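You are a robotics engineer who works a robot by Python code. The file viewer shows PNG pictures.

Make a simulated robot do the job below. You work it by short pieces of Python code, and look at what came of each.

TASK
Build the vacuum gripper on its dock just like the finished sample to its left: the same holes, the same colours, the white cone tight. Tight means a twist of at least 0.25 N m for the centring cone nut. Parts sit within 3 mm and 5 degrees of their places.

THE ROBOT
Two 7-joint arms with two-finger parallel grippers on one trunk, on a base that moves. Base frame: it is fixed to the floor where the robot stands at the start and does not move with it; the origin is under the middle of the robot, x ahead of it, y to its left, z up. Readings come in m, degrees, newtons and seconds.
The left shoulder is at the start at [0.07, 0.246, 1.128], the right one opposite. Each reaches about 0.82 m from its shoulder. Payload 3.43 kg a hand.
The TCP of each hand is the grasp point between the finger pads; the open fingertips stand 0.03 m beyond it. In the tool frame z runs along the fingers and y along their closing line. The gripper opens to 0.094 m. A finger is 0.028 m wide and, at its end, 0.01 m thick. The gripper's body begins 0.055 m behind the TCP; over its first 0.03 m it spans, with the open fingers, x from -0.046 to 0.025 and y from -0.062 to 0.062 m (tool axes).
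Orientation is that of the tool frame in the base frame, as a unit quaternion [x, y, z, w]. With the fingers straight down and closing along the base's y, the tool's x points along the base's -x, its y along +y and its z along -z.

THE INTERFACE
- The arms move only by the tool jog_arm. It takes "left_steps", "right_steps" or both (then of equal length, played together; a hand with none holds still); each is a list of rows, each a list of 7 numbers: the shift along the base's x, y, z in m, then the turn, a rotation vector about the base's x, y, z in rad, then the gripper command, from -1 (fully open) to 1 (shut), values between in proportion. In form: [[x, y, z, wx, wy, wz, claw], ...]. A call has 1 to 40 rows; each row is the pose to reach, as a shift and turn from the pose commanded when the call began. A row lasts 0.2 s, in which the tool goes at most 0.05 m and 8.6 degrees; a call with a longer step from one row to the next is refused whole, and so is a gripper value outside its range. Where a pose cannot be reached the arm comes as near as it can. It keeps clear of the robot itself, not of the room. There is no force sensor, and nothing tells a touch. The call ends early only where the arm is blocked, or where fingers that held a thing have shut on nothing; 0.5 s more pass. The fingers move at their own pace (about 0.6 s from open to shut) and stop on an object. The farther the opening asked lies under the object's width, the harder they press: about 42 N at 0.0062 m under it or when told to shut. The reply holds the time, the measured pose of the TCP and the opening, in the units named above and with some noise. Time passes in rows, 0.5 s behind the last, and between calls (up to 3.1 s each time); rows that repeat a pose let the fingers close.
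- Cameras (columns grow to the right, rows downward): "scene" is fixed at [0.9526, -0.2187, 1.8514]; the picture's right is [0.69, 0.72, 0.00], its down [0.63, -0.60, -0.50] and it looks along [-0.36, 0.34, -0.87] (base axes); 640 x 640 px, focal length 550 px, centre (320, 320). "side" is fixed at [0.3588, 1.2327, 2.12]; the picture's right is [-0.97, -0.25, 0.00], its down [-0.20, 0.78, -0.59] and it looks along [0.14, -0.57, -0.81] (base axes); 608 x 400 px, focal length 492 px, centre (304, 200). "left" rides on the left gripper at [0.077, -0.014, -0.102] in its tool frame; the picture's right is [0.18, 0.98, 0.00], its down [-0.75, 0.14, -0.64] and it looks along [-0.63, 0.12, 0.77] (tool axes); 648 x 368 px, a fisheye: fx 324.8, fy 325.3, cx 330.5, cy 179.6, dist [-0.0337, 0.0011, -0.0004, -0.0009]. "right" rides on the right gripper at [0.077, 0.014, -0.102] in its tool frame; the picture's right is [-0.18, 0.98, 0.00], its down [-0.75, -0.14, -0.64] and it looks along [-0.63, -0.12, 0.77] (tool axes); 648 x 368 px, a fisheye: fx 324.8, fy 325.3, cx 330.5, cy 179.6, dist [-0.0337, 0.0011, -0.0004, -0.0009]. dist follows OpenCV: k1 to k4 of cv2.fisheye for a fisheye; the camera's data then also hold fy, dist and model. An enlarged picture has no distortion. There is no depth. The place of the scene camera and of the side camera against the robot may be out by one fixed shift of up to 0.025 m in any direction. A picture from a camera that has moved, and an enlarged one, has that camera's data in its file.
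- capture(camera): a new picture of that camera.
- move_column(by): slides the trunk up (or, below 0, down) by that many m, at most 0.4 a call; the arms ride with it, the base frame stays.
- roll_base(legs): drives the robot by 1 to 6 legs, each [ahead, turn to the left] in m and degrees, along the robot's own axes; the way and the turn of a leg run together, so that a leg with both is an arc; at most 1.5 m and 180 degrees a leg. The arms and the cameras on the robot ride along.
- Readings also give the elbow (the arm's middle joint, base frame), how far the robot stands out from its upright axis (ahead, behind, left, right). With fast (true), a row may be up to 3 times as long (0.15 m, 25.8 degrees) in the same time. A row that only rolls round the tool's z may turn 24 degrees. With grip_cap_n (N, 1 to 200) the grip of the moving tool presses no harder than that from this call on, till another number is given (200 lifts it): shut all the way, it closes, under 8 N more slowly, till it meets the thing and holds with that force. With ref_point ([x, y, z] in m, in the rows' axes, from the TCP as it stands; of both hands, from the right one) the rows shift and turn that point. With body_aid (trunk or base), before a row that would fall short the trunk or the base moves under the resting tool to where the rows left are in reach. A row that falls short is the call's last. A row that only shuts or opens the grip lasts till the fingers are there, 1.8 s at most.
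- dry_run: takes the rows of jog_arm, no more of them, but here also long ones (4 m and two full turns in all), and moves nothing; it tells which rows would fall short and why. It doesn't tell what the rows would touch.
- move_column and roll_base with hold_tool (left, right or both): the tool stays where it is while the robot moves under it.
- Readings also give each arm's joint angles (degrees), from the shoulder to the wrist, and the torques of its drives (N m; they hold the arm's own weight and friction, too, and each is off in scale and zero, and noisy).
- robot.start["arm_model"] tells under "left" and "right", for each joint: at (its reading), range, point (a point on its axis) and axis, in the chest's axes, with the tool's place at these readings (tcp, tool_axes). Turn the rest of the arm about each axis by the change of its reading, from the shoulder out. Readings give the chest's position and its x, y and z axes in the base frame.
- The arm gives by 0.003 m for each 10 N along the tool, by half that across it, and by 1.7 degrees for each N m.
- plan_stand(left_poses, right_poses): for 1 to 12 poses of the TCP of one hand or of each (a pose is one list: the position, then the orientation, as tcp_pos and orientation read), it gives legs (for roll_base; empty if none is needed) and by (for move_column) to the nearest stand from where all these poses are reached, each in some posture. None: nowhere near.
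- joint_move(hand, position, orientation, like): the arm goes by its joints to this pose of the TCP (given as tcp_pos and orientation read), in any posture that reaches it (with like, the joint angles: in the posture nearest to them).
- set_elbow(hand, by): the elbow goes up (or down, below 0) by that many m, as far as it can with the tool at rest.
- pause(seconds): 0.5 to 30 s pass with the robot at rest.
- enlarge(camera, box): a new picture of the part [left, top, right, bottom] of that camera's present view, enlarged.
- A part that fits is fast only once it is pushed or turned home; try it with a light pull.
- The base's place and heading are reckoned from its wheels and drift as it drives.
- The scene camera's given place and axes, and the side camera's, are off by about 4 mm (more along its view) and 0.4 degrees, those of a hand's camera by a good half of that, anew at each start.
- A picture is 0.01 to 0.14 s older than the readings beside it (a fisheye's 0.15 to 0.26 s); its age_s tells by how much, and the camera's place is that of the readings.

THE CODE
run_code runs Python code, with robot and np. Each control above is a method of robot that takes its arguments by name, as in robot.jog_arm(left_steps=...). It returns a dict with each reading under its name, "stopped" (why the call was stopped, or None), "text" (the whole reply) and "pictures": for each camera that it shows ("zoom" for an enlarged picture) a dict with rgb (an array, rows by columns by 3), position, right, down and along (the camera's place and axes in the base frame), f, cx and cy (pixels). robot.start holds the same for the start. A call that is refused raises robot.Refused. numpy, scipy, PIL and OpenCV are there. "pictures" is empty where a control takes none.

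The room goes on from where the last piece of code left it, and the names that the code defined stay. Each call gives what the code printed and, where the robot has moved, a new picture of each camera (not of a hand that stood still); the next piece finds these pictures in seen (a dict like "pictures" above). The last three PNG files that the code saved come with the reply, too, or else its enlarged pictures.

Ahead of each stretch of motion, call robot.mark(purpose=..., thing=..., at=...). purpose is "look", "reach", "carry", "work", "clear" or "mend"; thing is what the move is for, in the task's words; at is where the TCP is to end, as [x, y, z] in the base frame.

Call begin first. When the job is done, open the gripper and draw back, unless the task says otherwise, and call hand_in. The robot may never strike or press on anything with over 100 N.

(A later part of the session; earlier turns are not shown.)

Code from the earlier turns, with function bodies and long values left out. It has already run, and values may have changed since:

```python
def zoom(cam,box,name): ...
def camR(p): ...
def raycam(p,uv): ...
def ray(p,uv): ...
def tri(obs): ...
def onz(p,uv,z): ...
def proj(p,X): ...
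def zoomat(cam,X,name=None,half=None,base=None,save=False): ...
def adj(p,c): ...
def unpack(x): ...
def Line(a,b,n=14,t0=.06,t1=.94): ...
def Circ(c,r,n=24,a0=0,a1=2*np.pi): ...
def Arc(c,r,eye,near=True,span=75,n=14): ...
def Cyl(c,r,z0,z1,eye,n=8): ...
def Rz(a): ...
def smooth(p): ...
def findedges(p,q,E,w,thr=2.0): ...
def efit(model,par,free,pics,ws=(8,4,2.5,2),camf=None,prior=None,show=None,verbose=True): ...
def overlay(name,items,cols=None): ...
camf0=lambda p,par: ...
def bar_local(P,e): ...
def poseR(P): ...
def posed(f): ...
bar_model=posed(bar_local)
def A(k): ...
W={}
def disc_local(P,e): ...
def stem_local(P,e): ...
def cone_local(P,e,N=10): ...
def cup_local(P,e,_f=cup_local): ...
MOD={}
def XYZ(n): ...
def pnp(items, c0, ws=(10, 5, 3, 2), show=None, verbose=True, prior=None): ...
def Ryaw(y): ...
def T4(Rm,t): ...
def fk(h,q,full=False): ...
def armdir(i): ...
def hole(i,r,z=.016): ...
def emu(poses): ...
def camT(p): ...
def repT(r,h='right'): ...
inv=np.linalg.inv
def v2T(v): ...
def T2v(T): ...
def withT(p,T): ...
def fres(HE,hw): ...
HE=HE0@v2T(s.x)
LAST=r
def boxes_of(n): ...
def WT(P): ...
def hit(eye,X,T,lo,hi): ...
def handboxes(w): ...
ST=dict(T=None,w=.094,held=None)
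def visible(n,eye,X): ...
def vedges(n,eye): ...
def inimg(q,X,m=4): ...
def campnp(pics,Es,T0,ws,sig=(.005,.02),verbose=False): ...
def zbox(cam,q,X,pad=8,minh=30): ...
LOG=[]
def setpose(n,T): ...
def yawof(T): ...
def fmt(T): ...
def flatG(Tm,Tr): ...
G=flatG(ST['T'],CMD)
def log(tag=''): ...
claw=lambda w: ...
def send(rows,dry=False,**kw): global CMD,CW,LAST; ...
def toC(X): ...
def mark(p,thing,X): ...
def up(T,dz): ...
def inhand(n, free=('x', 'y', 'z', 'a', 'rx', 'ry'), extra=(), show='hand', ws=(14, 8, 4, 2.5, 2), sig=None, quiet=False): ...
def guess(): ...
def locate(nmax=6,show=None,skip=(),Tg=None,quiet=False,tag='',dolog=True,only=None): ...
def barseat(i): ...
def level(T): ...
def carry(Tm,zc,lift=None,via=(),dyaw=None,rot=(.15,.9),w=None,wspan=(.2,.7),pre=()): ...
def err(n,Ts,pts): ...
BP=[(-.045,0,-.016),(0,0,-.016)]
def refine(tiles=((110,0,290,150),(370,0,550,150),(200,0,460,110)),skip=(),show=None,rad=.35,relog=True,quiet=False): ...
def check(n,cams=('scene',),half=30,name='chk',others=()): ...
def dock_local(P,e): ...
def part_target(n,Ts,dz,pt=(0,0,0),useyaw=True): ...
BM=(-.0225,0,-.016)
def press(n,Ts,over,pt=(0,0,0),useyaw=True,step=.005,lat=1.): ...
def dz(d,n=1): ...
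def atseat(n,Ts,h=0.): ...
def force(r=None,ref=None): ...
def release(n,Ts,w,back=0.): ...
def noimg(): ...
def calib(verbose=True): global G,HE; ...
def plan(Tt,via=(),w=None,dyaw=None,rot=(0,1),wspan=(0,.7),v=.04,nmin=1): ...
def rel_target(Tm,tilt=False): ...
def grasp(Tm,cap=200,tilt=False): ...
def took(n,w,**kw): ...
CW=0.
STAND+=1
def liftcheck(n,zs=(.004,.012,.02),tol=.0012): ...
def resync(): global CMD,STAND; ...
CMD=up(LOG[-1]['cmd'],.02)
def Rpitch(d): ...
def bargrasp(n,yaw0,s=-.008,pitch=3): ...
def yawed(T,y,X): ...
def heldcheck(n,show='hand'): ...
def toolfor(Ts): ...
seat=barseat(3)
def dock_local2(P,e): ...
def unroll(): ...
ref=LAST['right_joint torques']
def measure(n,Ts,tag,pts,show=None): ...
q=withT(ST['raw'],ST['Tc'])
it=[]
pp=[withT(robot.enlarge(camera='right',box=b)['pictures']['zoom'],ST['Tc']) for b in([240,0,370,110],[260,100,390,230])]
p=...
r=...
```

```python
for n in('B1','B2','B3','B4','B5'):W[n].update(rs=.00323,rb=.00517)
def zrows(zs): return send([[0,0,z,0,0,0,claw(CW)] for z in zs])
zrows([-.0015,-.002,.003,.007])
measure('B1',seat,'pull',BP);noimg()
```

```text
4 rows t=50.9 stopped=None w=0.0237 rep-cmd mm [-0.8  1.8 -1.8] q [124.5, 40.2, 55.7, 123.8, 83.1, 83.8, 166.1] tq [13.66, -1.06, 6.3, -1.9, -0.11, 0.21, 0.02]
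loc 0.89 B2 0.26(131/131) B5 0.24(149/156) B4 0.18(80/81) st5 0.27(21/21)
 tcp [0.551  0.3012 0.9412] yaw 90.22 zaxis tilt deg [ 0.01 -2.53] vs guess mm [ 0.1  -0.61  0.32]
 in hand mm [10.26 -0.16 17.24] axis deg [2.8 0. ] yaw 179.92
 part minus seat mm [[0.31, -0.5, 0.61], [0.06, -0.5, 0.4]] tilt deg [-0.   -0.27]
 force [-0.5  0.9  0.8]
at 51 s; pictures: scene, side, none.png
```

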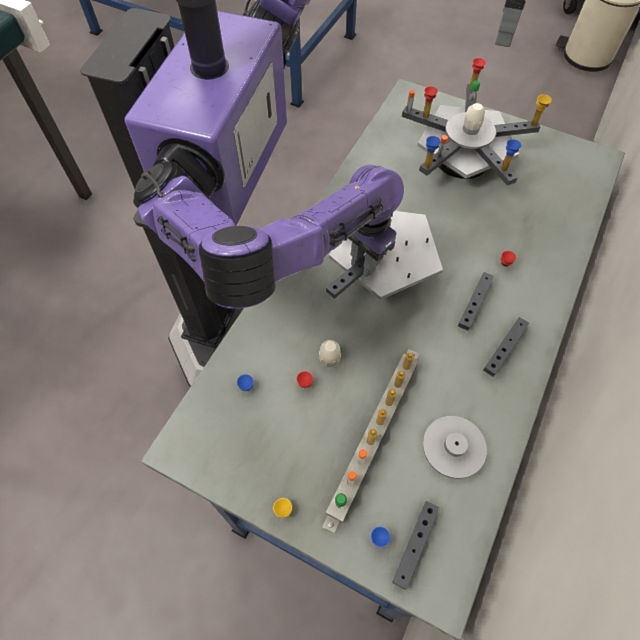

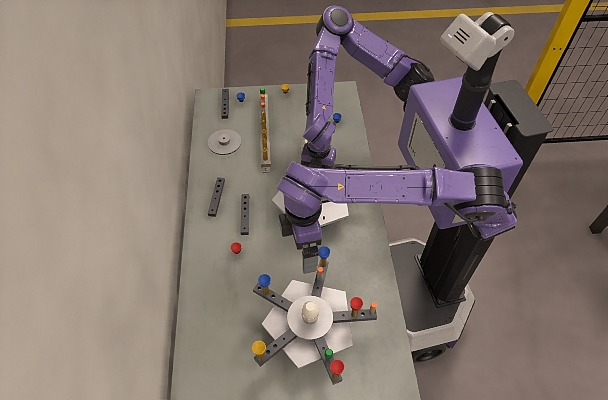

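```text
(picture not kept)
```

```python
def carry(Tm,zc,lift=None,via=(),dyaw=None,rot=(.15,.9),w=None,wspan=(.2,.7),v=.04,zend=None):
    T=inv(G)@Tm;a=CMD[:3,3].copy();b=T[:3,3].copy();a[2]=lift or zc;b[2]=zend or zc
    return send(plan(T,via=[a,*[toC(x) for x in via],b],rot=rot,dyaw=dyaw,w=w,wspan=wspan,v=v),dry=True)
def placed(n,free=('x','y','a'),cams=('scene',),show='chk',half=None):
    pp=[zoomat(c,XYZ(n),half=half) for c in cams]
    for p in pp: e=camf0(p,0)['position'];p['_v']=visible(n,e,MOD[n](W[n],e)[:,0])
    r=efit(lambda P,e,p:MOD[n](P,e)[p['_v']],W[n],list(free),pp,camf=camf0,ws=(4,2),show=show);print(' off seat mm',[round((r[k]-W[n][k])*1000,2) for k in free]);return r
mark('clear','second arm of the vacuum gripper',CMD[:3,3]);release('B1',seat,.044,-.002);W['B1'].update(a=W['B1']['a']-.004,y=W['B1']['y']-.0002)
calib(False)
Tg=bargrasp('B4',-253)
mark('reach','third arm of the vacuum gripper',toC(Tg[:3,3]))
carry(up(Tg,.03),.985,lift=1.01)
locate(tag='pre');print(fmt(up(Tg,.03)))
grasp(Tg);took('B4',.0235,sig=dict(rx=.002));unroll();noimg()
```

```text
2 rows t=51.5 stopped=None w=0.0435 rep-cmd mm [-0.7  1.9  0.4] q [124.5, 40.2, 55.6, 123.8, 83.1, 83.8, 166.2] tq [12.31, -1.22, 5.85, -1.78, -0.06, 0.15, 0.08]
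12 rows t=54.4 stopped=None w=0.0435 rep-cmd mm [0.8 1.7 1.6] q [99.5, 2.8, 56.9, 44.5, 91.0, 92.6, 108.9] tq [20.29, 1.15, 4.33, -2.77, -0.19, 0.04, 0.12]
loc 0.88 B4 0.12(143/147) B5 0.09(89/90) dock 0.09(29/30)
 tcp [0.7444 0.4658 0.9016] yaw 106.99 zaxis tilt deg [ 0.81 -2.99] vs guess mm [ 1.57 -0.7   3.44]
[0.7427 0.467  0.8996] yaw 107.13 zaxis tilt deg [ 0.88 -2.87]
5 rows t=56.0 stopped=None w=0.0236 rep-cmd mm [-1.   0.1  2.3] q [96.2, 2.1, 56.9, 43.2, 90.6, 89.7, 110.2] tq [19.2, 0.83, 3.66, -2.19, -0.07, 0.08, 0.09]
loc 1.00 B5 0.10(91/91)
 tcp [0.7422 0.4668 0.8713] yaw 107.03 zaxis tilt deg [ 0.78 -2.73] vs guess mm [-0.55 -0.2  -0.3 ]
{'x': 0.74512, 'y': 0.45757, 'z': 0.85405, 'a': -1.26884, 'rx': -1e-05, 'ry': 0.00285} med 0.13 inl 120/120
 in hand mm [ 8.79 -0.15 17.75] axis deg [3.   0.05] yaw -179.73
at 56 s; pictures: scene, right, side, none.png
```

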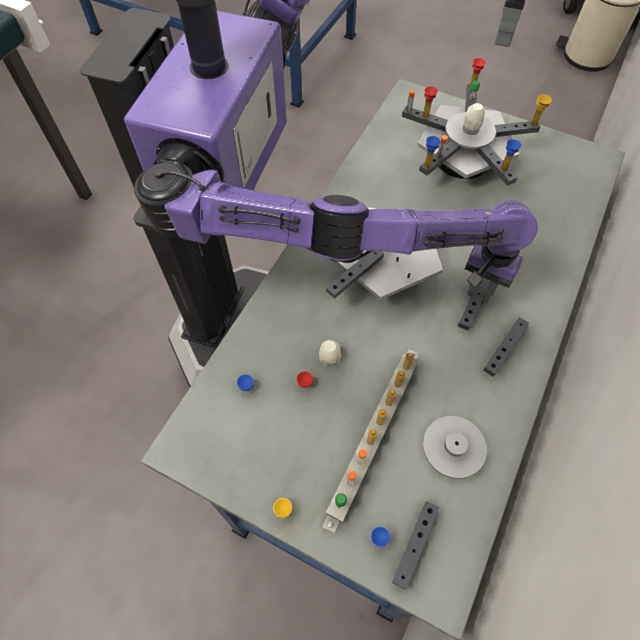

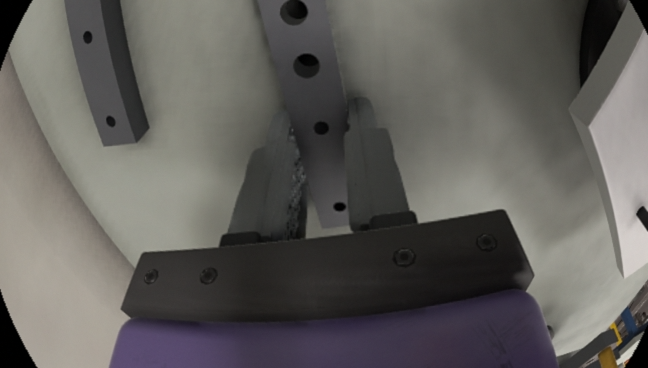

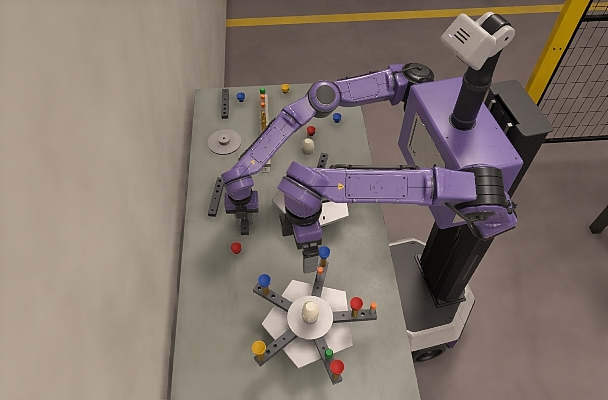

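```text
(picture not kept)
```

```python
calib(False)
def hovermeasure(n,Ts,pts,show='hand'):
    global ref
    locate(tag='hover',nmax=7);unroll();ST['rel']=inhand(n,sig=dict(rx=.0003),show=show,quiet=True);err(n,Ts,pts);ref=LAST['right_joint torques']
seat=barseat(0);Th=toolfor(up(seat,.0165))
mark('carry','third arm of the vacuum gripper',toC(up(Th,-.0165)[:3,3]))
carry(Th,.982,via=[(.65,.475,.982)],v=.018,rot=(.12,.85),dyaw=127)
hovermeasure('B4',seat,BP)
```

```text
23 rows t=61.0 stopped=None w=0.0237 rep-cmd mm [-0.2  1.6  1.2] q [115.9, 20.2, 63.3, 95.5, 88.1, 82.5, 17.0] tq [16.46, 1.89, 6.89, -2.21, -0.23, -0.12, 0.1]
loc 0.83 dock 0.09(26/30) st5 0.31(57/73)
 tcp [0.594  0.4378 0.9582] yaw -126.03 zaxis tilt deg [1.38 2.39] vs guess mm [-0.25  1.43 -0.88]
 in hand mm [ 8.99 -0.21 17.56] axis deg [2.94 0.  ] yaw -179.7
 part minus seat mm [[-0.6, 1.06, 17.28], [-0.5, 0.99, 17.12]] tilt deg [ 0.35 -0.01]
at 61 s; pictures: scene, right, side, hand.png
```

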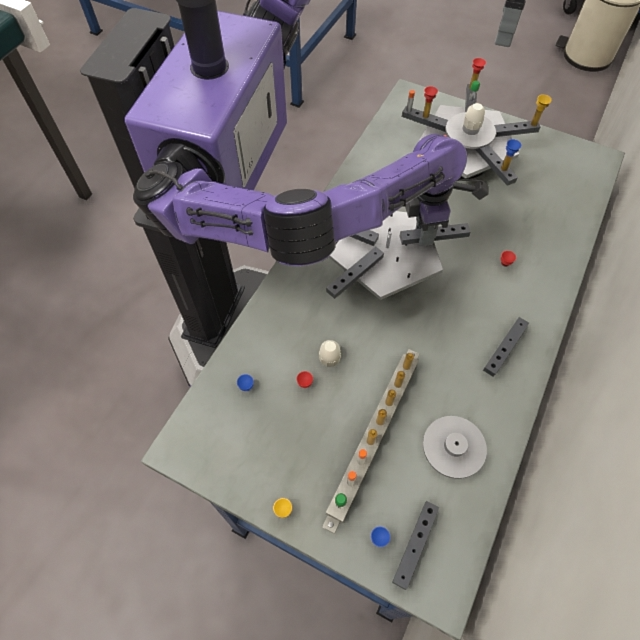

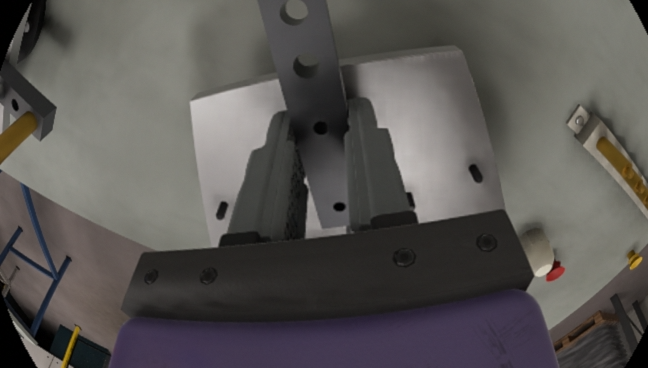

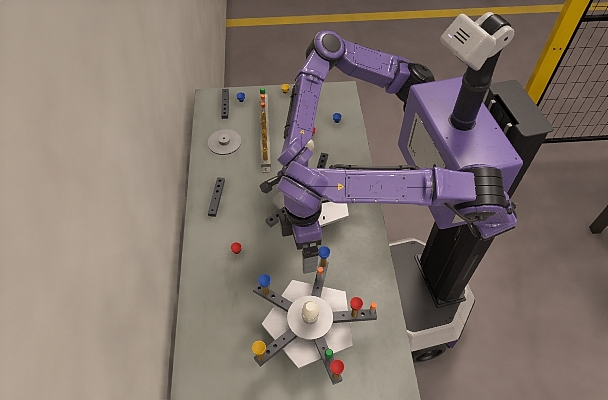

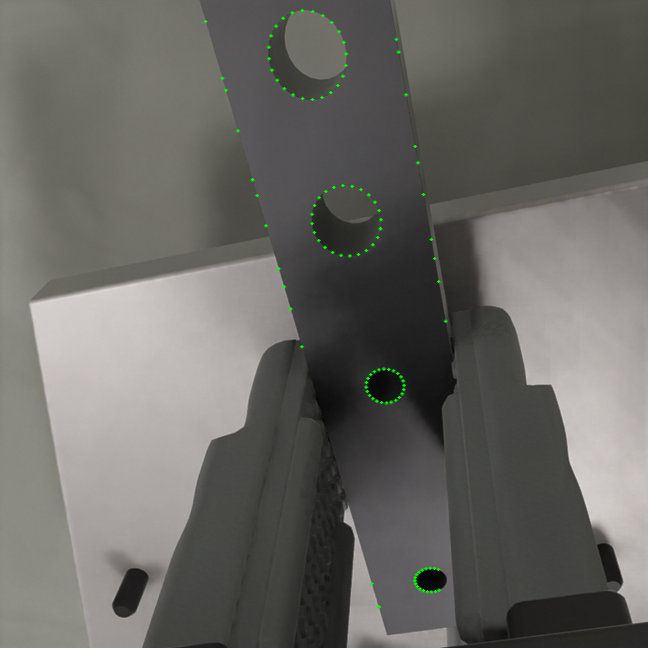

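```python
def handboxes(w): return [((-.015,w/2-.001,0),(.015,w/2+.0105,.031)),((-.015,-w/2-.0105,0),(.015,-w/2+.001,.031)),((-.0155,w/2-.003,-.07),(.0155,w/2+.017,.008)),((-.0155,-w/2-.017,-.07),(.0155,-w/2+.003,.008)),((-.047,-.058,-.25),(.0255,.058,-.054))]
def locate(nmax=6,show=None,skip=(),Tg=None,quiet=False,tag='',dolog=True):
    raw=robot.capture(camera='right')['pictures']['right'];Crep=camT(raw);ST['w']=LAST['right_width']
    T0=(guess() if Tg is None else Tg)@HE
    def cand(Tc,margin=4):
        ST['T']=Tc@inv(HE)
        if ST['held']: setpose(ST['held'],ST['T']@ST['rel'])
        q=withT(raw,Tc);out={}
        for n in W:
            if n==ST['held'] or n in skip: continue
            E=vedges(n,Tc[:3,3])
            if len(E):
                uv=proj(q,E[:,0]);E=E[inimg(q,E[:,0],margin)&(np.hypot(uv[:,0]-330,uv[:,1]-180)<304-margin)]
            if n=='dock' and len(E):
                l=proj(q,E[:,0])[:,0]<325;parts={'dockL':E[l],'dockR':E[~l]}
            else: parts={n:E}
            out.update({k:e for k,e in parts.items() if len(e)>=18})
        return out
    E=np.concatenate(list(cand(T0).values()));best=None;rng=np.random.default_rng(0)
    for k in range(14):
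        Ti=T0 if k<2 else T0@v2T(np.r_[rng.normal(0,.002,3),rng.normal(0,.003,3)])
        Tc,r=campnp([raw],[E],Ti,(3,2,1.5) if k==0 else (7,5,3,2,1.5),sig=(.003,.004))
        e,nn,ok=r['_ob'][0];sc_=((np.abs(((proj(withT(raw,Tc),E[:,0])-e)*nn).sum(1))<.6)&ok).sum()/max(1,ok.sum())*(ok.mean()**.3)
        if best is None or sc_>best[0]: best=(sc_,Tc)
        if k>=1 and best[0]>.72: break
    Tc=best[1];c=cand(Tc);cw=cand(Tc,-40);EA=np.concatenate(list(cw.values()));lab=np.concatenate([[k]*len(v) for k,v in cw.items()]);used=np.zeros(len(EA),bool)
    pics=[];Es=[];ns=[]
    for n in sorted(c,key=lambda n:np.linalg.norm(c[n][:,0].mean(0)-Tc[:3,3])/len(c[n])**.35):
        if len(pics)>=nmax: break
        if used[lab==n].mean()>.7: continue
        p=zbox('right',withT(raw,Tc),c[n][:,0],minh=50);m=inimg(withT(p,Tc),EA[:,0],10)&~used;used|=m
        if m.sum()>5: pics.append(p);Es.append(EA[m]);ns.append('+'.join(sorted(set(lab[m]))))
    Tc,r=campnp(pics,Es,Tc,(8,5,3,2.5),sig=(.003,.004));cand(Tc)
    out=[];a=b=0
    for n,p,(e,nn,ok) in zip(ns,pics,r['_ob']):
        d=((proj(withT(p,Tc),p['_E'][:,0])-e)*nn).sum(1)[ok];out.append('%s %.2f(%d/%d)'%(n,np.median(np.abs(d)) if len(d) else 9,(np.abs(d)<1).sum(),len(ok)));a+=(np.abs(d)<1.2).sum();b+=len(ok)
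    if show or a/b<.5: overlay(show or 'loc',[(p,proj(withT(p,Tc),p['_E'][:,0])) for p in pics])
    ST.update(Tc=Tc,raw=raw,Crep=Crep)
    if not quiet: print('loc %.2f'%best[0],' '.join(out));print(' tcp',fmt(ST['T']),'vs guess mm',((ST['T']-T0@inv(HE))[:3,3]*1000).round(2))
    if a/b<.5: raise RuntimeError('bad fit')
    if dolog: log(tag)
    return Tc
LOG.pop();hovermeasure('B4',seat,BP,None)
r=placed('B4',half=45)
```

```text
loc 0.79 dockR 0.15(26/30) st2+st3+st4+st5 0.19(168/217) dockL 0.06(17/18)
 tcp [0.5939 0.4377 0.9583] yaw -126.05 zaxis tilt deg [1.5  2.48] vs guess mm [-0.3   1.36 -0.83]
 in hand mm [ 9.   -0.19 17.53] axis deg [2.91 0.  ] yaw -179.7
 part minus seat mm [[-0.57, 1.07, 17.24], [-0.45, 0.98, 17.22]] tilt deg [ 0.21 -0.13]
{'x': 0.59974, 'y': 0.44486, 'a': 0.94553} med 0.25 inl 119/123
 off seat mm [np.float64(0.23), np.float64(-0.97), np.float64(-1.37)]
at 61 s; pictures: chk.png
```

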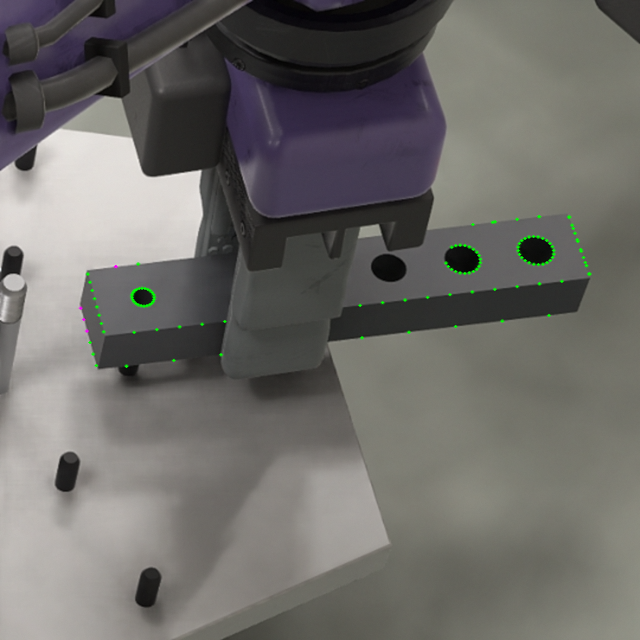

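```python
def pressfit(n,Ts,thing,pt,pts,over=.006,useyaw=True,pull=.002,meas=None,tol=.0008):
    meas=meas or measure
    mark('work',thing,toC((Ts@inv(ST['rel']))[:3,3]))
    press(n,Ts,over,pt,useyaw);meas(n,Ts,'pressed',pts,'hand');z0=ST['T'][2,3]
    assert W[n]['z']-Ts[2,3]<tol,'not seated'
    if pull:
        d=(z0-G[2,3])-CMD[2,3]+pull;zrows([d*.7,d,d]);meas(n,Ts,'pull',pts);print(' rose mm',round((ST['T'][2,3]-z0)*1000,2))
        assert W[n]['z']-Ts[2,3]<tol,'pull freed it'
W['B4']['y']-=.0002
pressfit('B4',seat,'third arm of the vacuum gripper',BM,BP)
```

```text
6 rows t=62.6 stopped=None w=0.0237 rep-cmd mm [-0.9  0.9  7. ] q [114.2, 19.9, 62.4, 95.3, 87.2, 80.9, 17.9] tq [10.67, -0.4, 3.49, -0.65, 0.18, -0.02, 0.08]
loc 0.86 dockR 0.25(25/30) dockL 0.16(28/29) st3+st4+st5 0.21(105/138)
 tcp [0.5944 0.4363 0.941 ] yaw -126.11 zaxis tilt deg [1.57 2.42] vs guess mm [ 0.05 -0.39 -0.37]
 in hand mm [ 8.98 -0.2  17.64] axis deg [ 3.03 -0.  ] yaw -179.7
 part minus seat mm [[-0.14, -0.34, -0.06], [0.02, -0.45, -0.18]] tilt deg [0.22 0.03]
 force [ -1.1   2.9 -13.6]
3 rows t=63.3 stopped=None w=0.0237 rep-cmd mm [-0.5  1.3 -0.6] q [114.3, 20.1, 62.6, 95.7, 87.1, 80.8, 17.9] tq [18.1, 2.11, 7.28, -2.99, -0.63, -0.37, 0.07]
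loc 0.91 dockR 0.12(26/30) dockL 0.13(23/24) st3+st4+st5 0.21(101/138)
 tcp [0.5946 0.4366 0.9409] yaw -126.12 zaxis tilt deg [1.48 2.34] vs guess mm [ 0.3  -0.14 -0.52]
 in hand mm [ 8.97 -0.21 17.65] axis deg [ 3.05 -0.  ] yaw -179.7
 part minus seat mm [[0.02, -0.08, -0.03], [0.18, -0.2, -0.25]] tilt deg [0.32 0.12]
 force [1.3 0.5 2.4]
 rose mm -0.04
at 63 s; pictures: scene, right, side, hand.png
```

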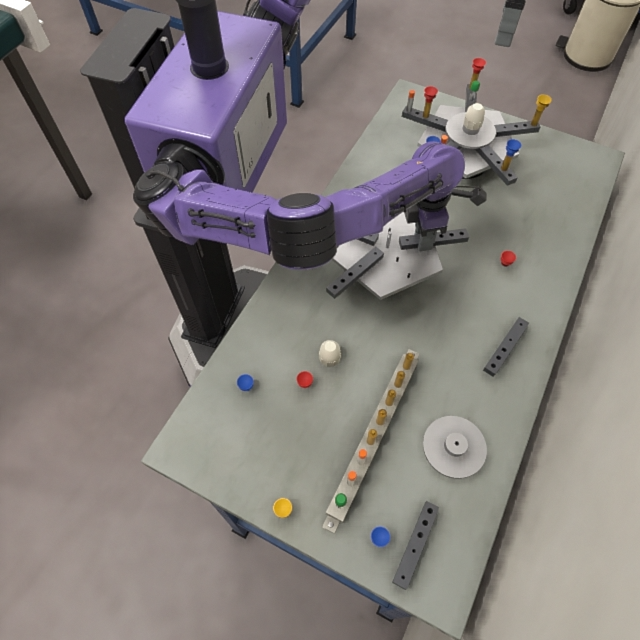

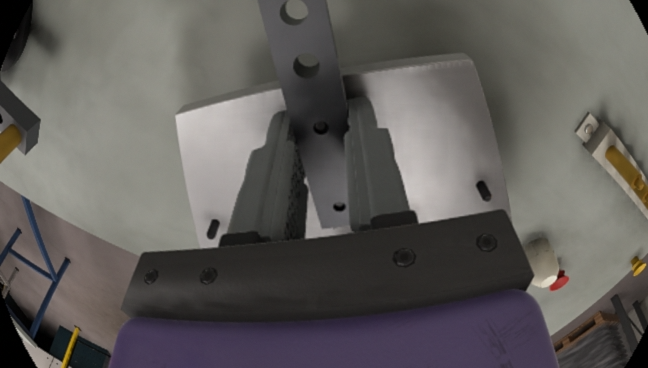

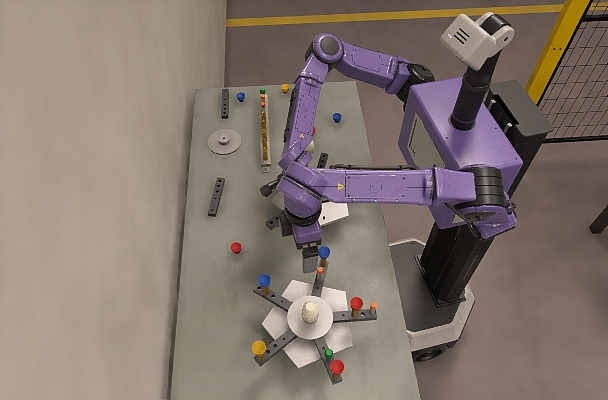

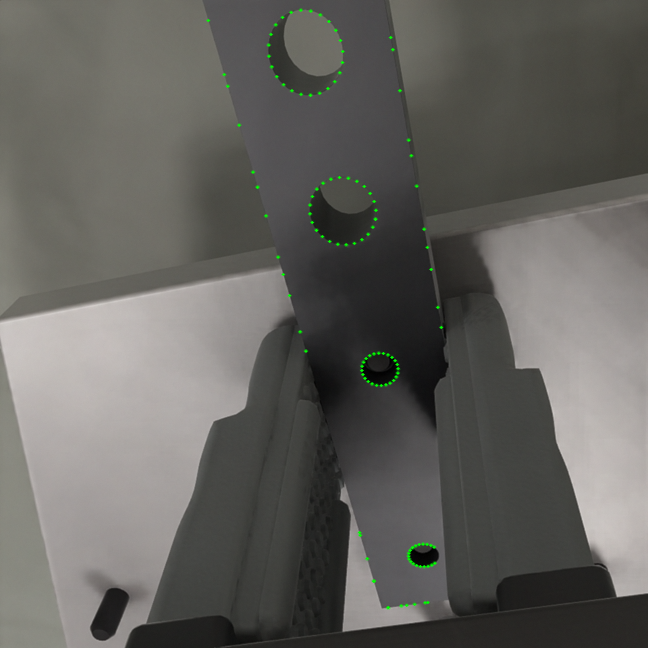

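```python
mark('clear','third arm of the vacuum gripper',CMD[:3,3]);release('B4',seat,.044,-.002)
calib(False)
def roll(d):
    global CMD,LAST,STAND
    c0=np.array(LAST['chest position']);h0=np.array(LAST['chest axes'])[0];p0=np.array(LAST['right_tcp_pos']);b0=np.array(LAST['robot x, y, heading'])
    r=robot.roll_base(legs=[[d,0]]);LAST=r;print(r['stopped'],b0,r['robot x, y, heading'],r['chest position'],r['right_tcp_pos'])
    h1=np.array(r['chest axes'])[0];b1=np.array(r['robot x, y, heading']);Rm=Rz(np.arctan2(h1[1],h1[0])-np.arctan2(h0[1],h0[0]))
    CMD=T4(Rm,np.r_[b1[:2],0]-Rm@np.r_[b0[:2],0])@CMD;STAND+=1;print(fmt(CMD))
    assert not r['stopped']
hd=np.array(LAST['chest axes'])[0]*[1,1,0]
Tg=bargrasp('B5',-82)
mark('reach','fourth arm of the vacuum gripper',toC(Tg[:3,3]))
T=inv(G)@up(Tg,.075);T[:3,3]-=hd*.08
send(plan(T,via=[CMD[:3,3]+[0,0,.055],toC((.72,.405,.985))],rot=(.2,1)),dry=True)
roll(.08)
locate(Tg=G@CMD,tag='start');calib(False)
grasp(Tg);took('B5',.0235,sig=dict(rx=.002));unroll();noimg()
```

```text
2 rows t=64.0 stopped=None w=0.0435 rep-cmd mm [-0.9  0.5  2.1] q [114.3, 20.1, 62.5, 95.7, 86.9, 80.6, 17.9] tq [15.88, 0.57, 5.79, -1.81, -0.07, 0.1, 0.1]
10 rows t=66.7 stopped=None w=0.0435 rep-cmd mm [-0.8 -0.7 -0.6] q [107.0, 21.9, 58.5, 60.9, 92.0, 89.2, -65.0] tq [19.55, -0.39, 5.54, -2.72, -0.09, -0.02, 0.12]
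None [ 0.141   0.2334 28.    ] [0.2112, 0.2704, 27.8] [0.2136, 0.2694, 1.1284] [0.8569, 0.4174, 0.941]
[0.8569 0.4152 0.943 ] yaw -82.14 zaxis tilt deg [-0.41  2.97]
loc 0.78 B5 0.25(187/208) B1+B2+dockL 0.24(314/372) B2+B4+dockL 0.22(74/88)
 tcp [0.8553 0.4225 0.9442] yaw -81.90 zaxis tilt deg [-0.25  2.62] vs guess mm [-0.78  1.27 -0.36]
7 rows t=71.0 stopped=None w=0.0235 rep-cmd mm [-0.8  1.3  3.1] q [99.1, 20.9, 58.6, 58.8, 91.3, 81.8, -62.2] tq [16.18, -0.81, 4.06, -1.39, 0.06, 0.02, 0.09]
Traceback (most recent call last):
  File "code47", line 18, in <module>
    grasp(Tg);took('B5',.0235,sig=dict(rx=.002));unroll();noimg()
              ~~~~^^^^^^^^^^^^^^^^^^^^^^^^^^^^^^
  File "code31", line 48, in took
    locate(skip=[n],tag='grasp');ST['rel']=inhand(n,show=None,**kw);ST['held']=n
    ~~~~~~^^^^^^^^^^^^^^^^^^^^^^
  File "code45", line 20, in locate
    E=np.concatenate(list(cand(T0).values()));best=None;rng=np.random.default_rng(0)
ValueError: need at least one array to concatenate
at 71 s; pictures: scene, right, left, side, 418_zoom.png, 419_zoom.png, 420_zoom.png
```

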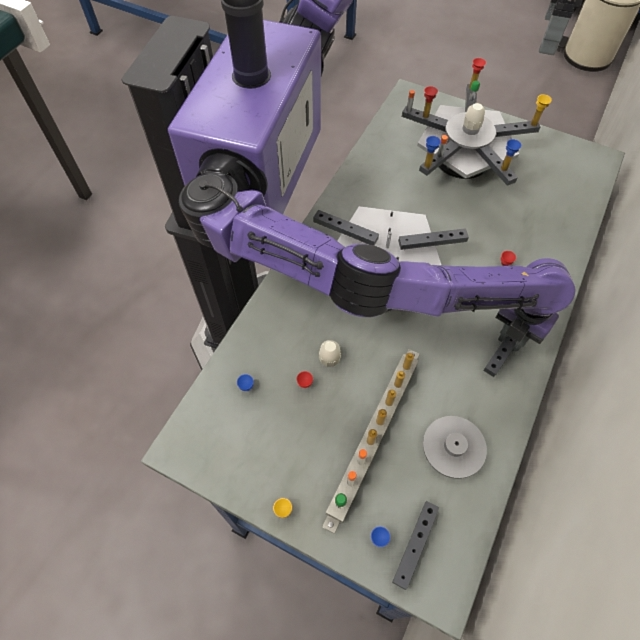

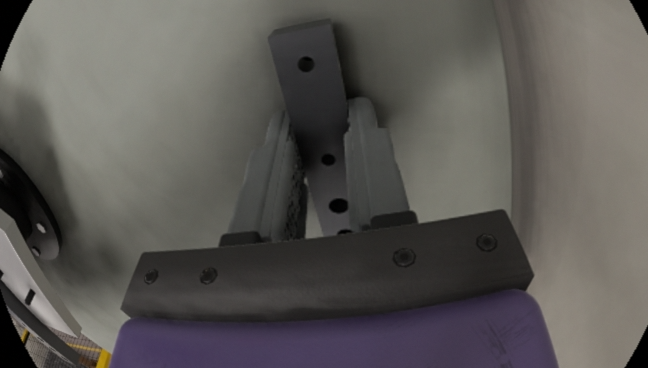

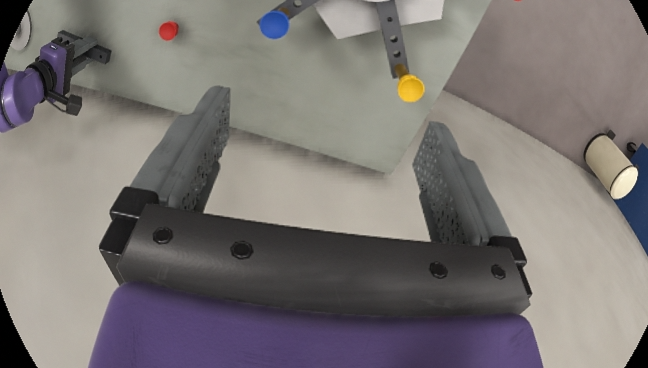

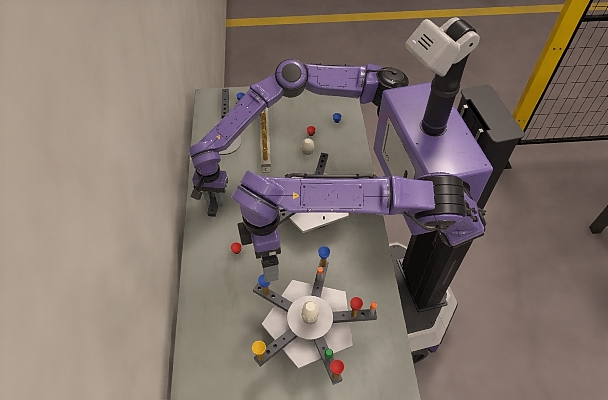

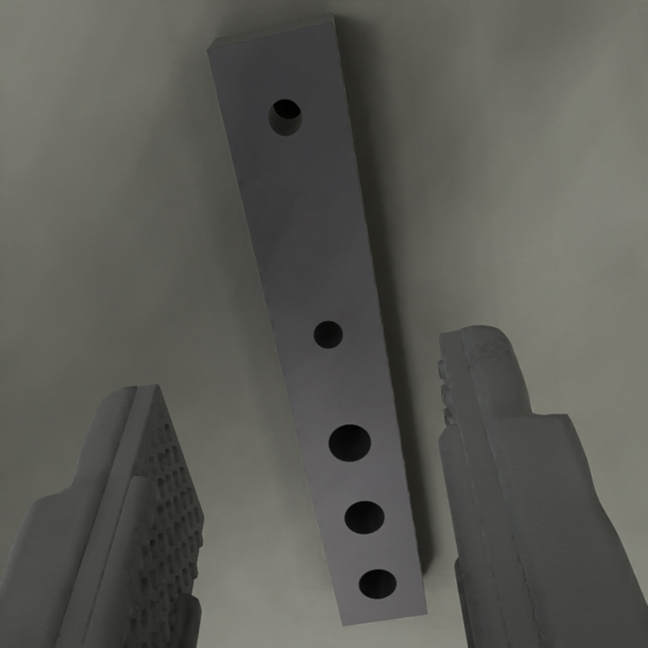

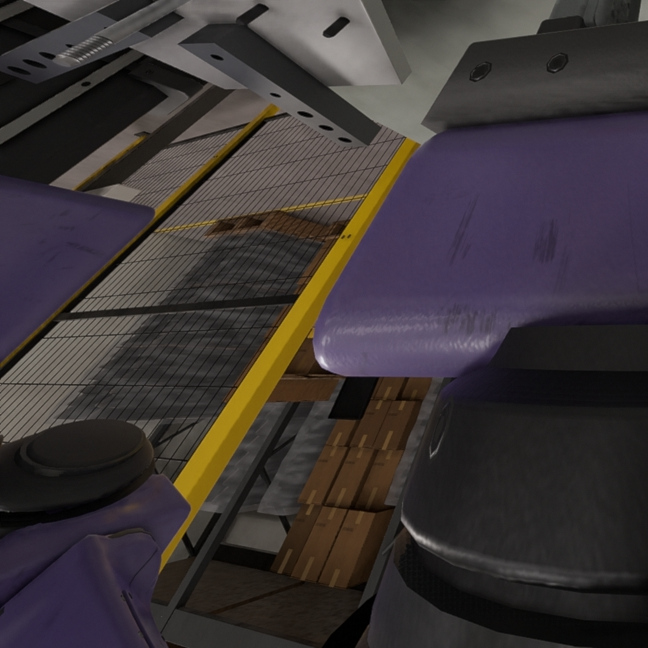

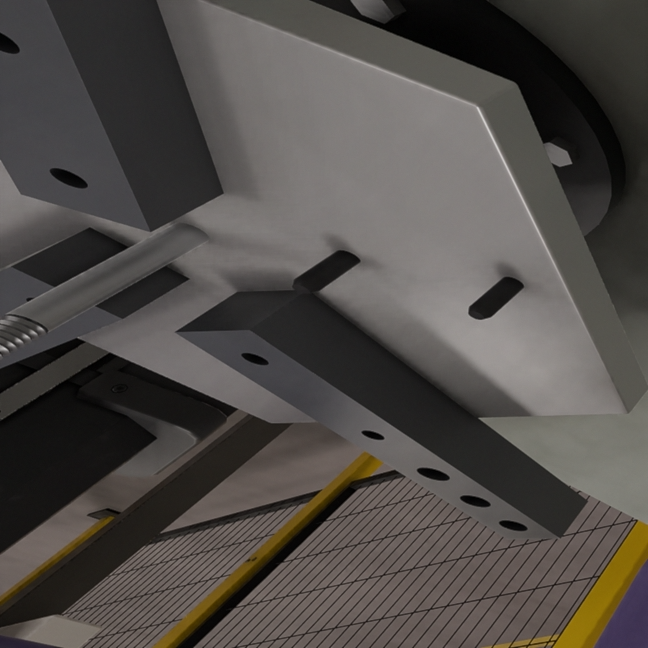

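```python
def took(n,w,show=None,**kw):
    assert abs(LAST['right_width']-w)<.003,'width'
    try: locate(skip=[n],tag='grasp')
    except ValueError:
        ST['raw']=robot.capture(camera='right')['pictures']['right'];ST['T']=guess();ST['T'][2,3]=CMD[2,3]+G[2,3]+.0007;ST['Tc']=ST['T']@HE
    ST['rel']=inhand(n,show=show,**kw);ST['held']=n
took('B5',.0235,sig=dict(rx=.002));unroll()
seat=barseat(4);Th=toolfor(up(seat,.0165))
mark('carry','fourth arm of the vacuum gripper',toC(up(Th,-.0165)[:3,3]))
carry(Th,.982,lift=.94,via=[(.72,.345,.982)],v=.02,rot=(.15,.8))
hovermeasure('B5',seat,BP)
```

```text
{'x': 0.8571, 'y': 0.41626, 'z': 0.85359, 'a': -1.4263, 'rx': -2e-05, 'ry': -0.00066} med 0.11 inl 100/101
 in hand mm [-7.1  -0.14 16.35] axis deg [2.68 0.12] yaw 0.07
19 rows t=75.3 stopped=None w=0.0236 rep-cmd mm [-2.1  1.2  0.6] q [122.7, 42.7, 59.5, 122.0, 85.1, 84.3, -89.0] tq [12.9, -1.19, 6.46, -1.98, -0.11, 0.0, 0.12]
loc 0.89 B1+blue1+cone+dockL 0.38(281/330) B4+red2 0.36(248/264) cone+red1 0.54(72/87) blue1 0.35(34/34)
 tcp [0.6257 0.3515 0.9572] yaw -17.67 zaxis tilt deg [-2.77  0.93] vs guess mm [ 0.13 -0.65  0.26]
 in hand mm [-7.12 -0.12 16.36] axis deg [2.73 0.  ] yaw 0.11
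 part minus seat mm [[0.05, -0.58, 16.62], [0.04, -0.58, 16.47]] tilt deg [ 0.17 -0.1 ]
at 75 s; pictures: scene, right, side, hand.png
```

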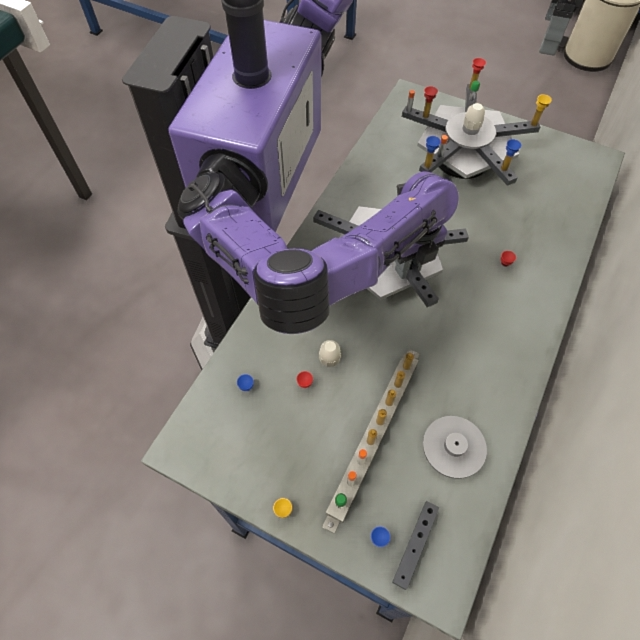

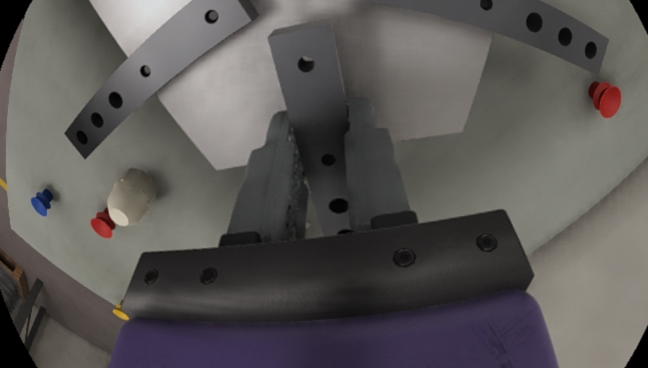

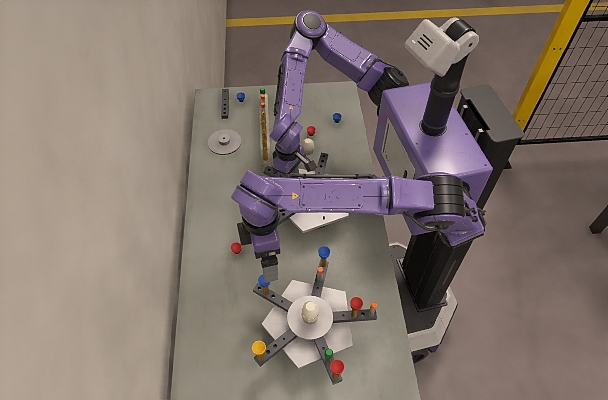

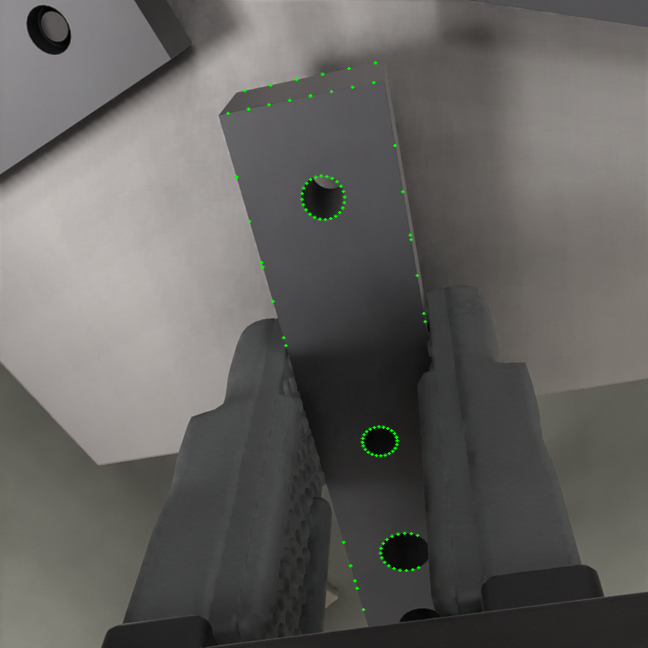

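```python
pressfit('B5',seat,'fourth arm of the vacuum gripper',BM,BP)
def asplaced(n,Ts):
    return T4(Rz(W[n]['a']),[(W[n]['x']+Ts[0,3])/2,(W[n]['y']+Ts[1,3])/2,Ts[2,3]])
mark('clear','fourth arm of the vacuum gripper',CMD[:3,3]);release('B5',asplaced('B5',seat),.044,-.002)
calib(False)
Tg=bargrasp('B3',-72)
mark('reach','fifth arm of the vacuum gripper',toC(Tg[:3,3]))
carry(up(Tg,.03),.985,lift=1.01)
locate(tag='pre');print(fmt(up(Tg,.03)))
for n in('B1','B2','B4','B5'):
    r=placed(n);W[n].update({k:r[k] for k in'xya'})
```

```text
6 rows t=76.9 stopped=None w=0.0236 rep-cmd mm [-1.   0.9  6.5] q [120.8, 42.2, 58.5, 121.7, 83.9, 82.2, -88.0] tq [7.76, -1.72, 2.24, -0.68, -0.4, -0.18, 0.11]
loc 0.89 B1+blue1+cone+dockL 0.36(304/357) B4+red2 0.34(244/266) blue1+cone+red1 0.57(67/82)
 tcp [0.6261 0.3523 0.9411] yaw -17.66 zaxis tilt deg [-2.81  0.91] vs guess mm [0.55 0.16 0.12]
 in hand mm [-7.11 -0.12 16.37] axis deg [ 2.75 -0.  ] yaw 0.11
 part minus seat mm [[0.49, 0.18, 0.57], [0.49, 0.18, 0.42]] tilt deg [ 0.19 -0.08]
 force [  0.3   0.4 -15.1]
3 rows t=77.6 stopped=None w=0.0236 rep-cmd mm [-0.9  0.9 -1.9] q [121.0, 42.3, 58.5, 121.8, 84.0, 82.4, -88.0] tq [14.4, -0.28, 7.03, -3.11, -0.68, 0.09, 0.05]
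loc 0.89 B1+blue1+cone+dockL 0.36(297/355) B4+red2 0.34(244/266) blue1+cone+red1 0.58(66/83)
 tcp [0.6261 0.3523 0.9412] yaw -17.65 zaxis tilt deg [-2.81  0.91] vs guess mm [0.54 0.16 0.13]
 in hand mm [-7.11 -0.12 16.37] axis deg [2.75 0.  ] yaw 0.11
 part minus seat mm [[0.49, 0.18, 0.59], [0.49, 0.18, 0.43]] tilt deg [ 0.19 -0.08]
 force [ 2.8 -1.4  3.5]
 rose mm 0.01
2 rows t=78.2 stopped=None w=0.0435 rep-cmd mm [-0.6  1.4  0.9] q [121.0, 42.4, 58.5, 122.0, 83.7, 82.1, -87.6] tq [12.21, -0.76, 5.1, -0.83, -0.02, -0.08, 0.13]
19 rows t=82.5 stopped=None w=0.0435 rep-cmd mm [1.  2.4 0.1] q [102.4, 55.3, 45.5, 35.1, 97.5, 93.5, -135.5] tq [15.0, -2.34, 3.44, -2.97, 0.06, 0.06, 0.11]
loc 0.82 B3+blue2 0.14(187/193) blue2 0.29(21/23) green+or1+yellow 0.17(181/190) or1+or2 0.25(69/78)
 tcp [ 0.9875 -0.0309  0.9005] yaw -71.50 zaxis tilt deg [-1.07  2.59] vs guess mm [3.17 1.18 2.97]
[ 0.9838 -0.032   0.8996] yaw -71.70 zaxis tilt deg [-0.94  2.85]
{'x': 0.55127, 'y': 0.29064, 'a': -1.56569} med 0.23 inl 200/202
 off seat mm [np.float64(0.13), np.float64(0.11), np.float64(1.29)]
{'x': 0.4701, 'y': 0.34889, 'a': -2.81751} med 0.29 inl 204/205
 off seat mm [np.float64(0.03), np.float64(-0.0), np.float64(0.25)]
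{'x': 0.5997, 'y': 0.44472, 'a': 0.94544} med 0.28 inl 207/208
 off seat mm [np.float64(-0.21), np.float64(-0.16), np.float64(-4.85)]
{'x': 0.63178, 'y': 0.35017, 'a': -0.30794} med 0.21 inl 206/206
 off seat mm [np.float64(-0.02), np.float64(-0.01), np.float64(-1.66)]
at 82 s; pictures: scene, right, side, hand.png, chk.png
```

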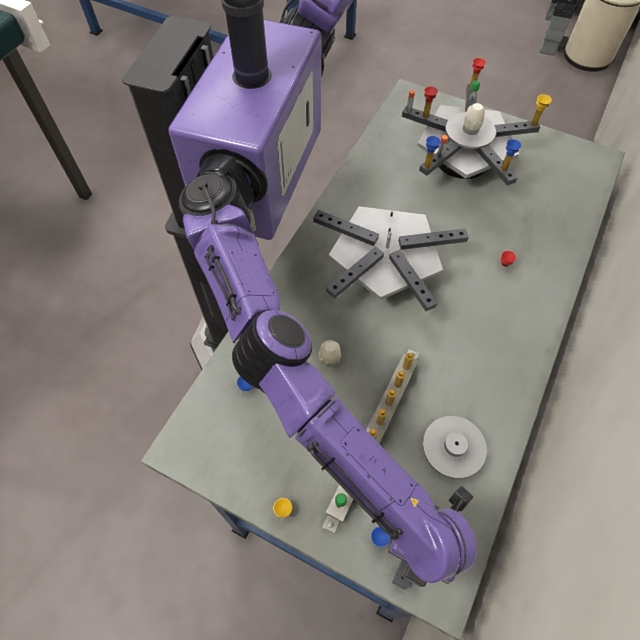

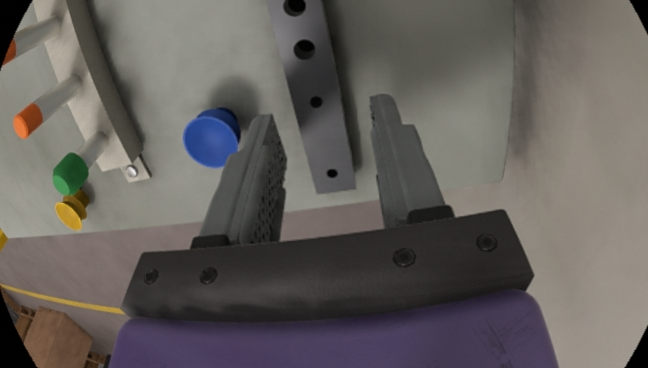

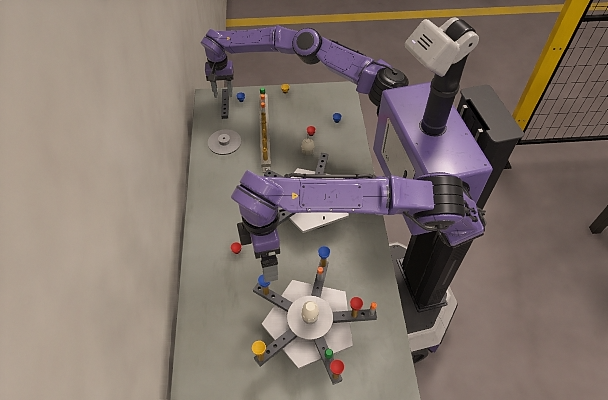

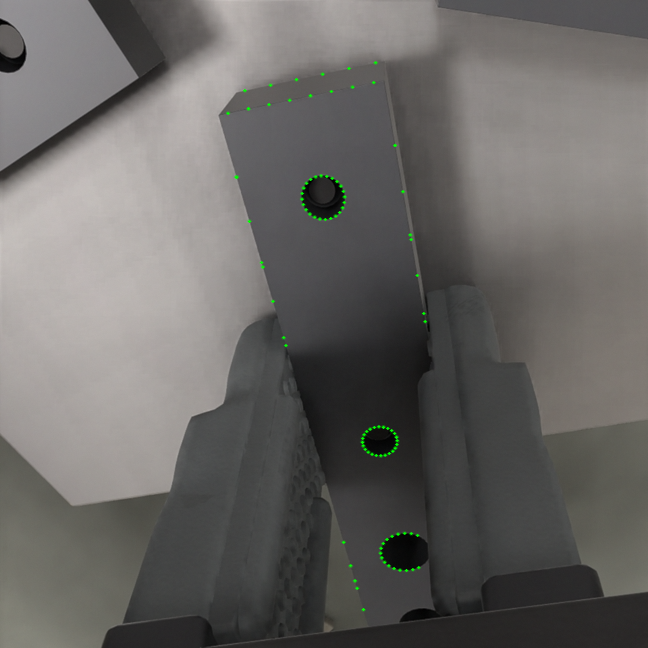

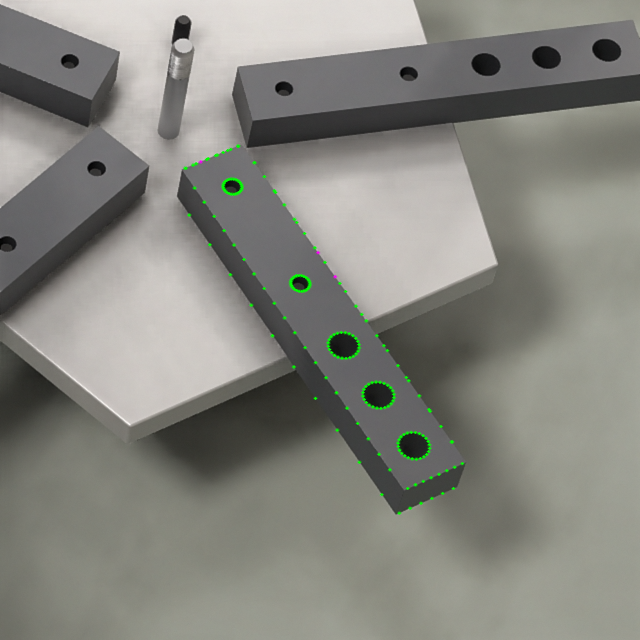

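```python
def grasp(Tm,cap=200,tilt=False,w=None):
    T=rel_target(Tm,tilt);d=CMD[2,3]-T[2,3]
    rows=plan(T,via=[T[:3,3]+[0,0,d*.7]],rot=(0,.5),v=.03,w=w,wspan=(0,.2));rows.append(rows[-1][:6]+[1])
    return send(rows,grip_cap_n=cap,dry=True)
grasp(Tg,w=.039);took('B3',.0235,sig=dict(rx=.002));unroll();calib()
seat=barseat(1);Th=toolfor(up(seat,.0165))
mark('carry','fifth arm of the vacuum gripper',toC(up(Th,-.0165)[:3,3]))
carry(Th,.985,lift=.94,via=[(.84,.29,.955),(.68,.45,.988),(.57,.475,.988)],v=.024,rot=(.3,.85))
hovermeasure('B3',seat,BP)
```

```text
5 rows t=84.1 stopped=None w=0.0235 rep-cmd mm [0.2 1.9 2.5] q [99.3, 56.3, 46.7, 36.9, 98.9, 89.0, -132.7] tq [13.13, -1.87, 2.8, -1.58, 0.2, 0.26, 0.11]
loc 0.88 blue2 0.36(71/76) green+or1+yellow 0.17(149/155) or1+or2 0.43(39/52)
 tcp [ 0.983  -0.0318  0.8709] yaw -72.06 zaxis tilt deg [-0.77  2.44] vs guess mm [-0.72  0.2   0.34]
{'x': 0.97983, 'y': -0.02286, 'z': 0.85407, 'a': 1.8881, 'rx': -3e-05, 'ry': 0.0003} med 0.15 inl 119/124
 in hand mm [ 8.76 -0.28 17.21] axis deg [2.58 0.01] yaw -179.76
calib [ 0.0014 -0.0019  0.0004 -0.0014 -0.0002  0.0021  0.0142  0.0016 -0.0001  0.0029  0.0069  0.0015  0.0043  0.0004  0.0004  0.0047  0.0059  0.0009  0.0054
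  0.0083]
   hover [-0.6   0.89  0.61] [-0.12 -0.09  0.2 ]
   pre [ 0.73 -0.37  1.73] [-0.16  0.06  0.02]
   grasp [ 0.19 -0.57  1.43] [ 0.09  0.09 -0.08]
   hover [-0.15  0.7   0.6 ] [ 0.07  0.23 -0.12]
   start [-0.71 -0.28 -0.44] [-0.32 -0.17 -0.16]
   hover [-0.85  0.05 -0.18] [ 0.12  0.23 -0.21]
   pre [ 1.28 -0.    0.8 ] [-0.21  0.11  0.05]
   grasp [0.55 0.21 1.13] [-0.37 -0.15 -0.32]
37 rows t=92.0 stopped=None w=0.0236 rep-cmd mm [ 0.3  1.9 -0.4] q [118.5, 19.9, 70.3, 120.4, 87.3, 79.3, -27.9] tq [12.51, 1.59, 6.41, -1.92, -0.17, -0.09, 0.11]
loc 0.85 B4 0.56(129/159) B2 0.36(141/147) red2 0.18(78/78)
 tcp [0.508  0.4375 0.9579] yaw -54.26 zaxis tilt deg [-1.82  2.32] vs guess mm [ 1.6   0.69 -0.58]
 in hand mm [ 8.78 -0.19 17.24] axis deg [ 2.6 -0. ] yaw -179.84
 part minus seat mm [[1.75, 0.85, 16.82], [2.09, 1.1, 17.09]] tilt deg [ 0.3 -0.2]
at 92 s; pictures: scene, right, side, hand.png
```

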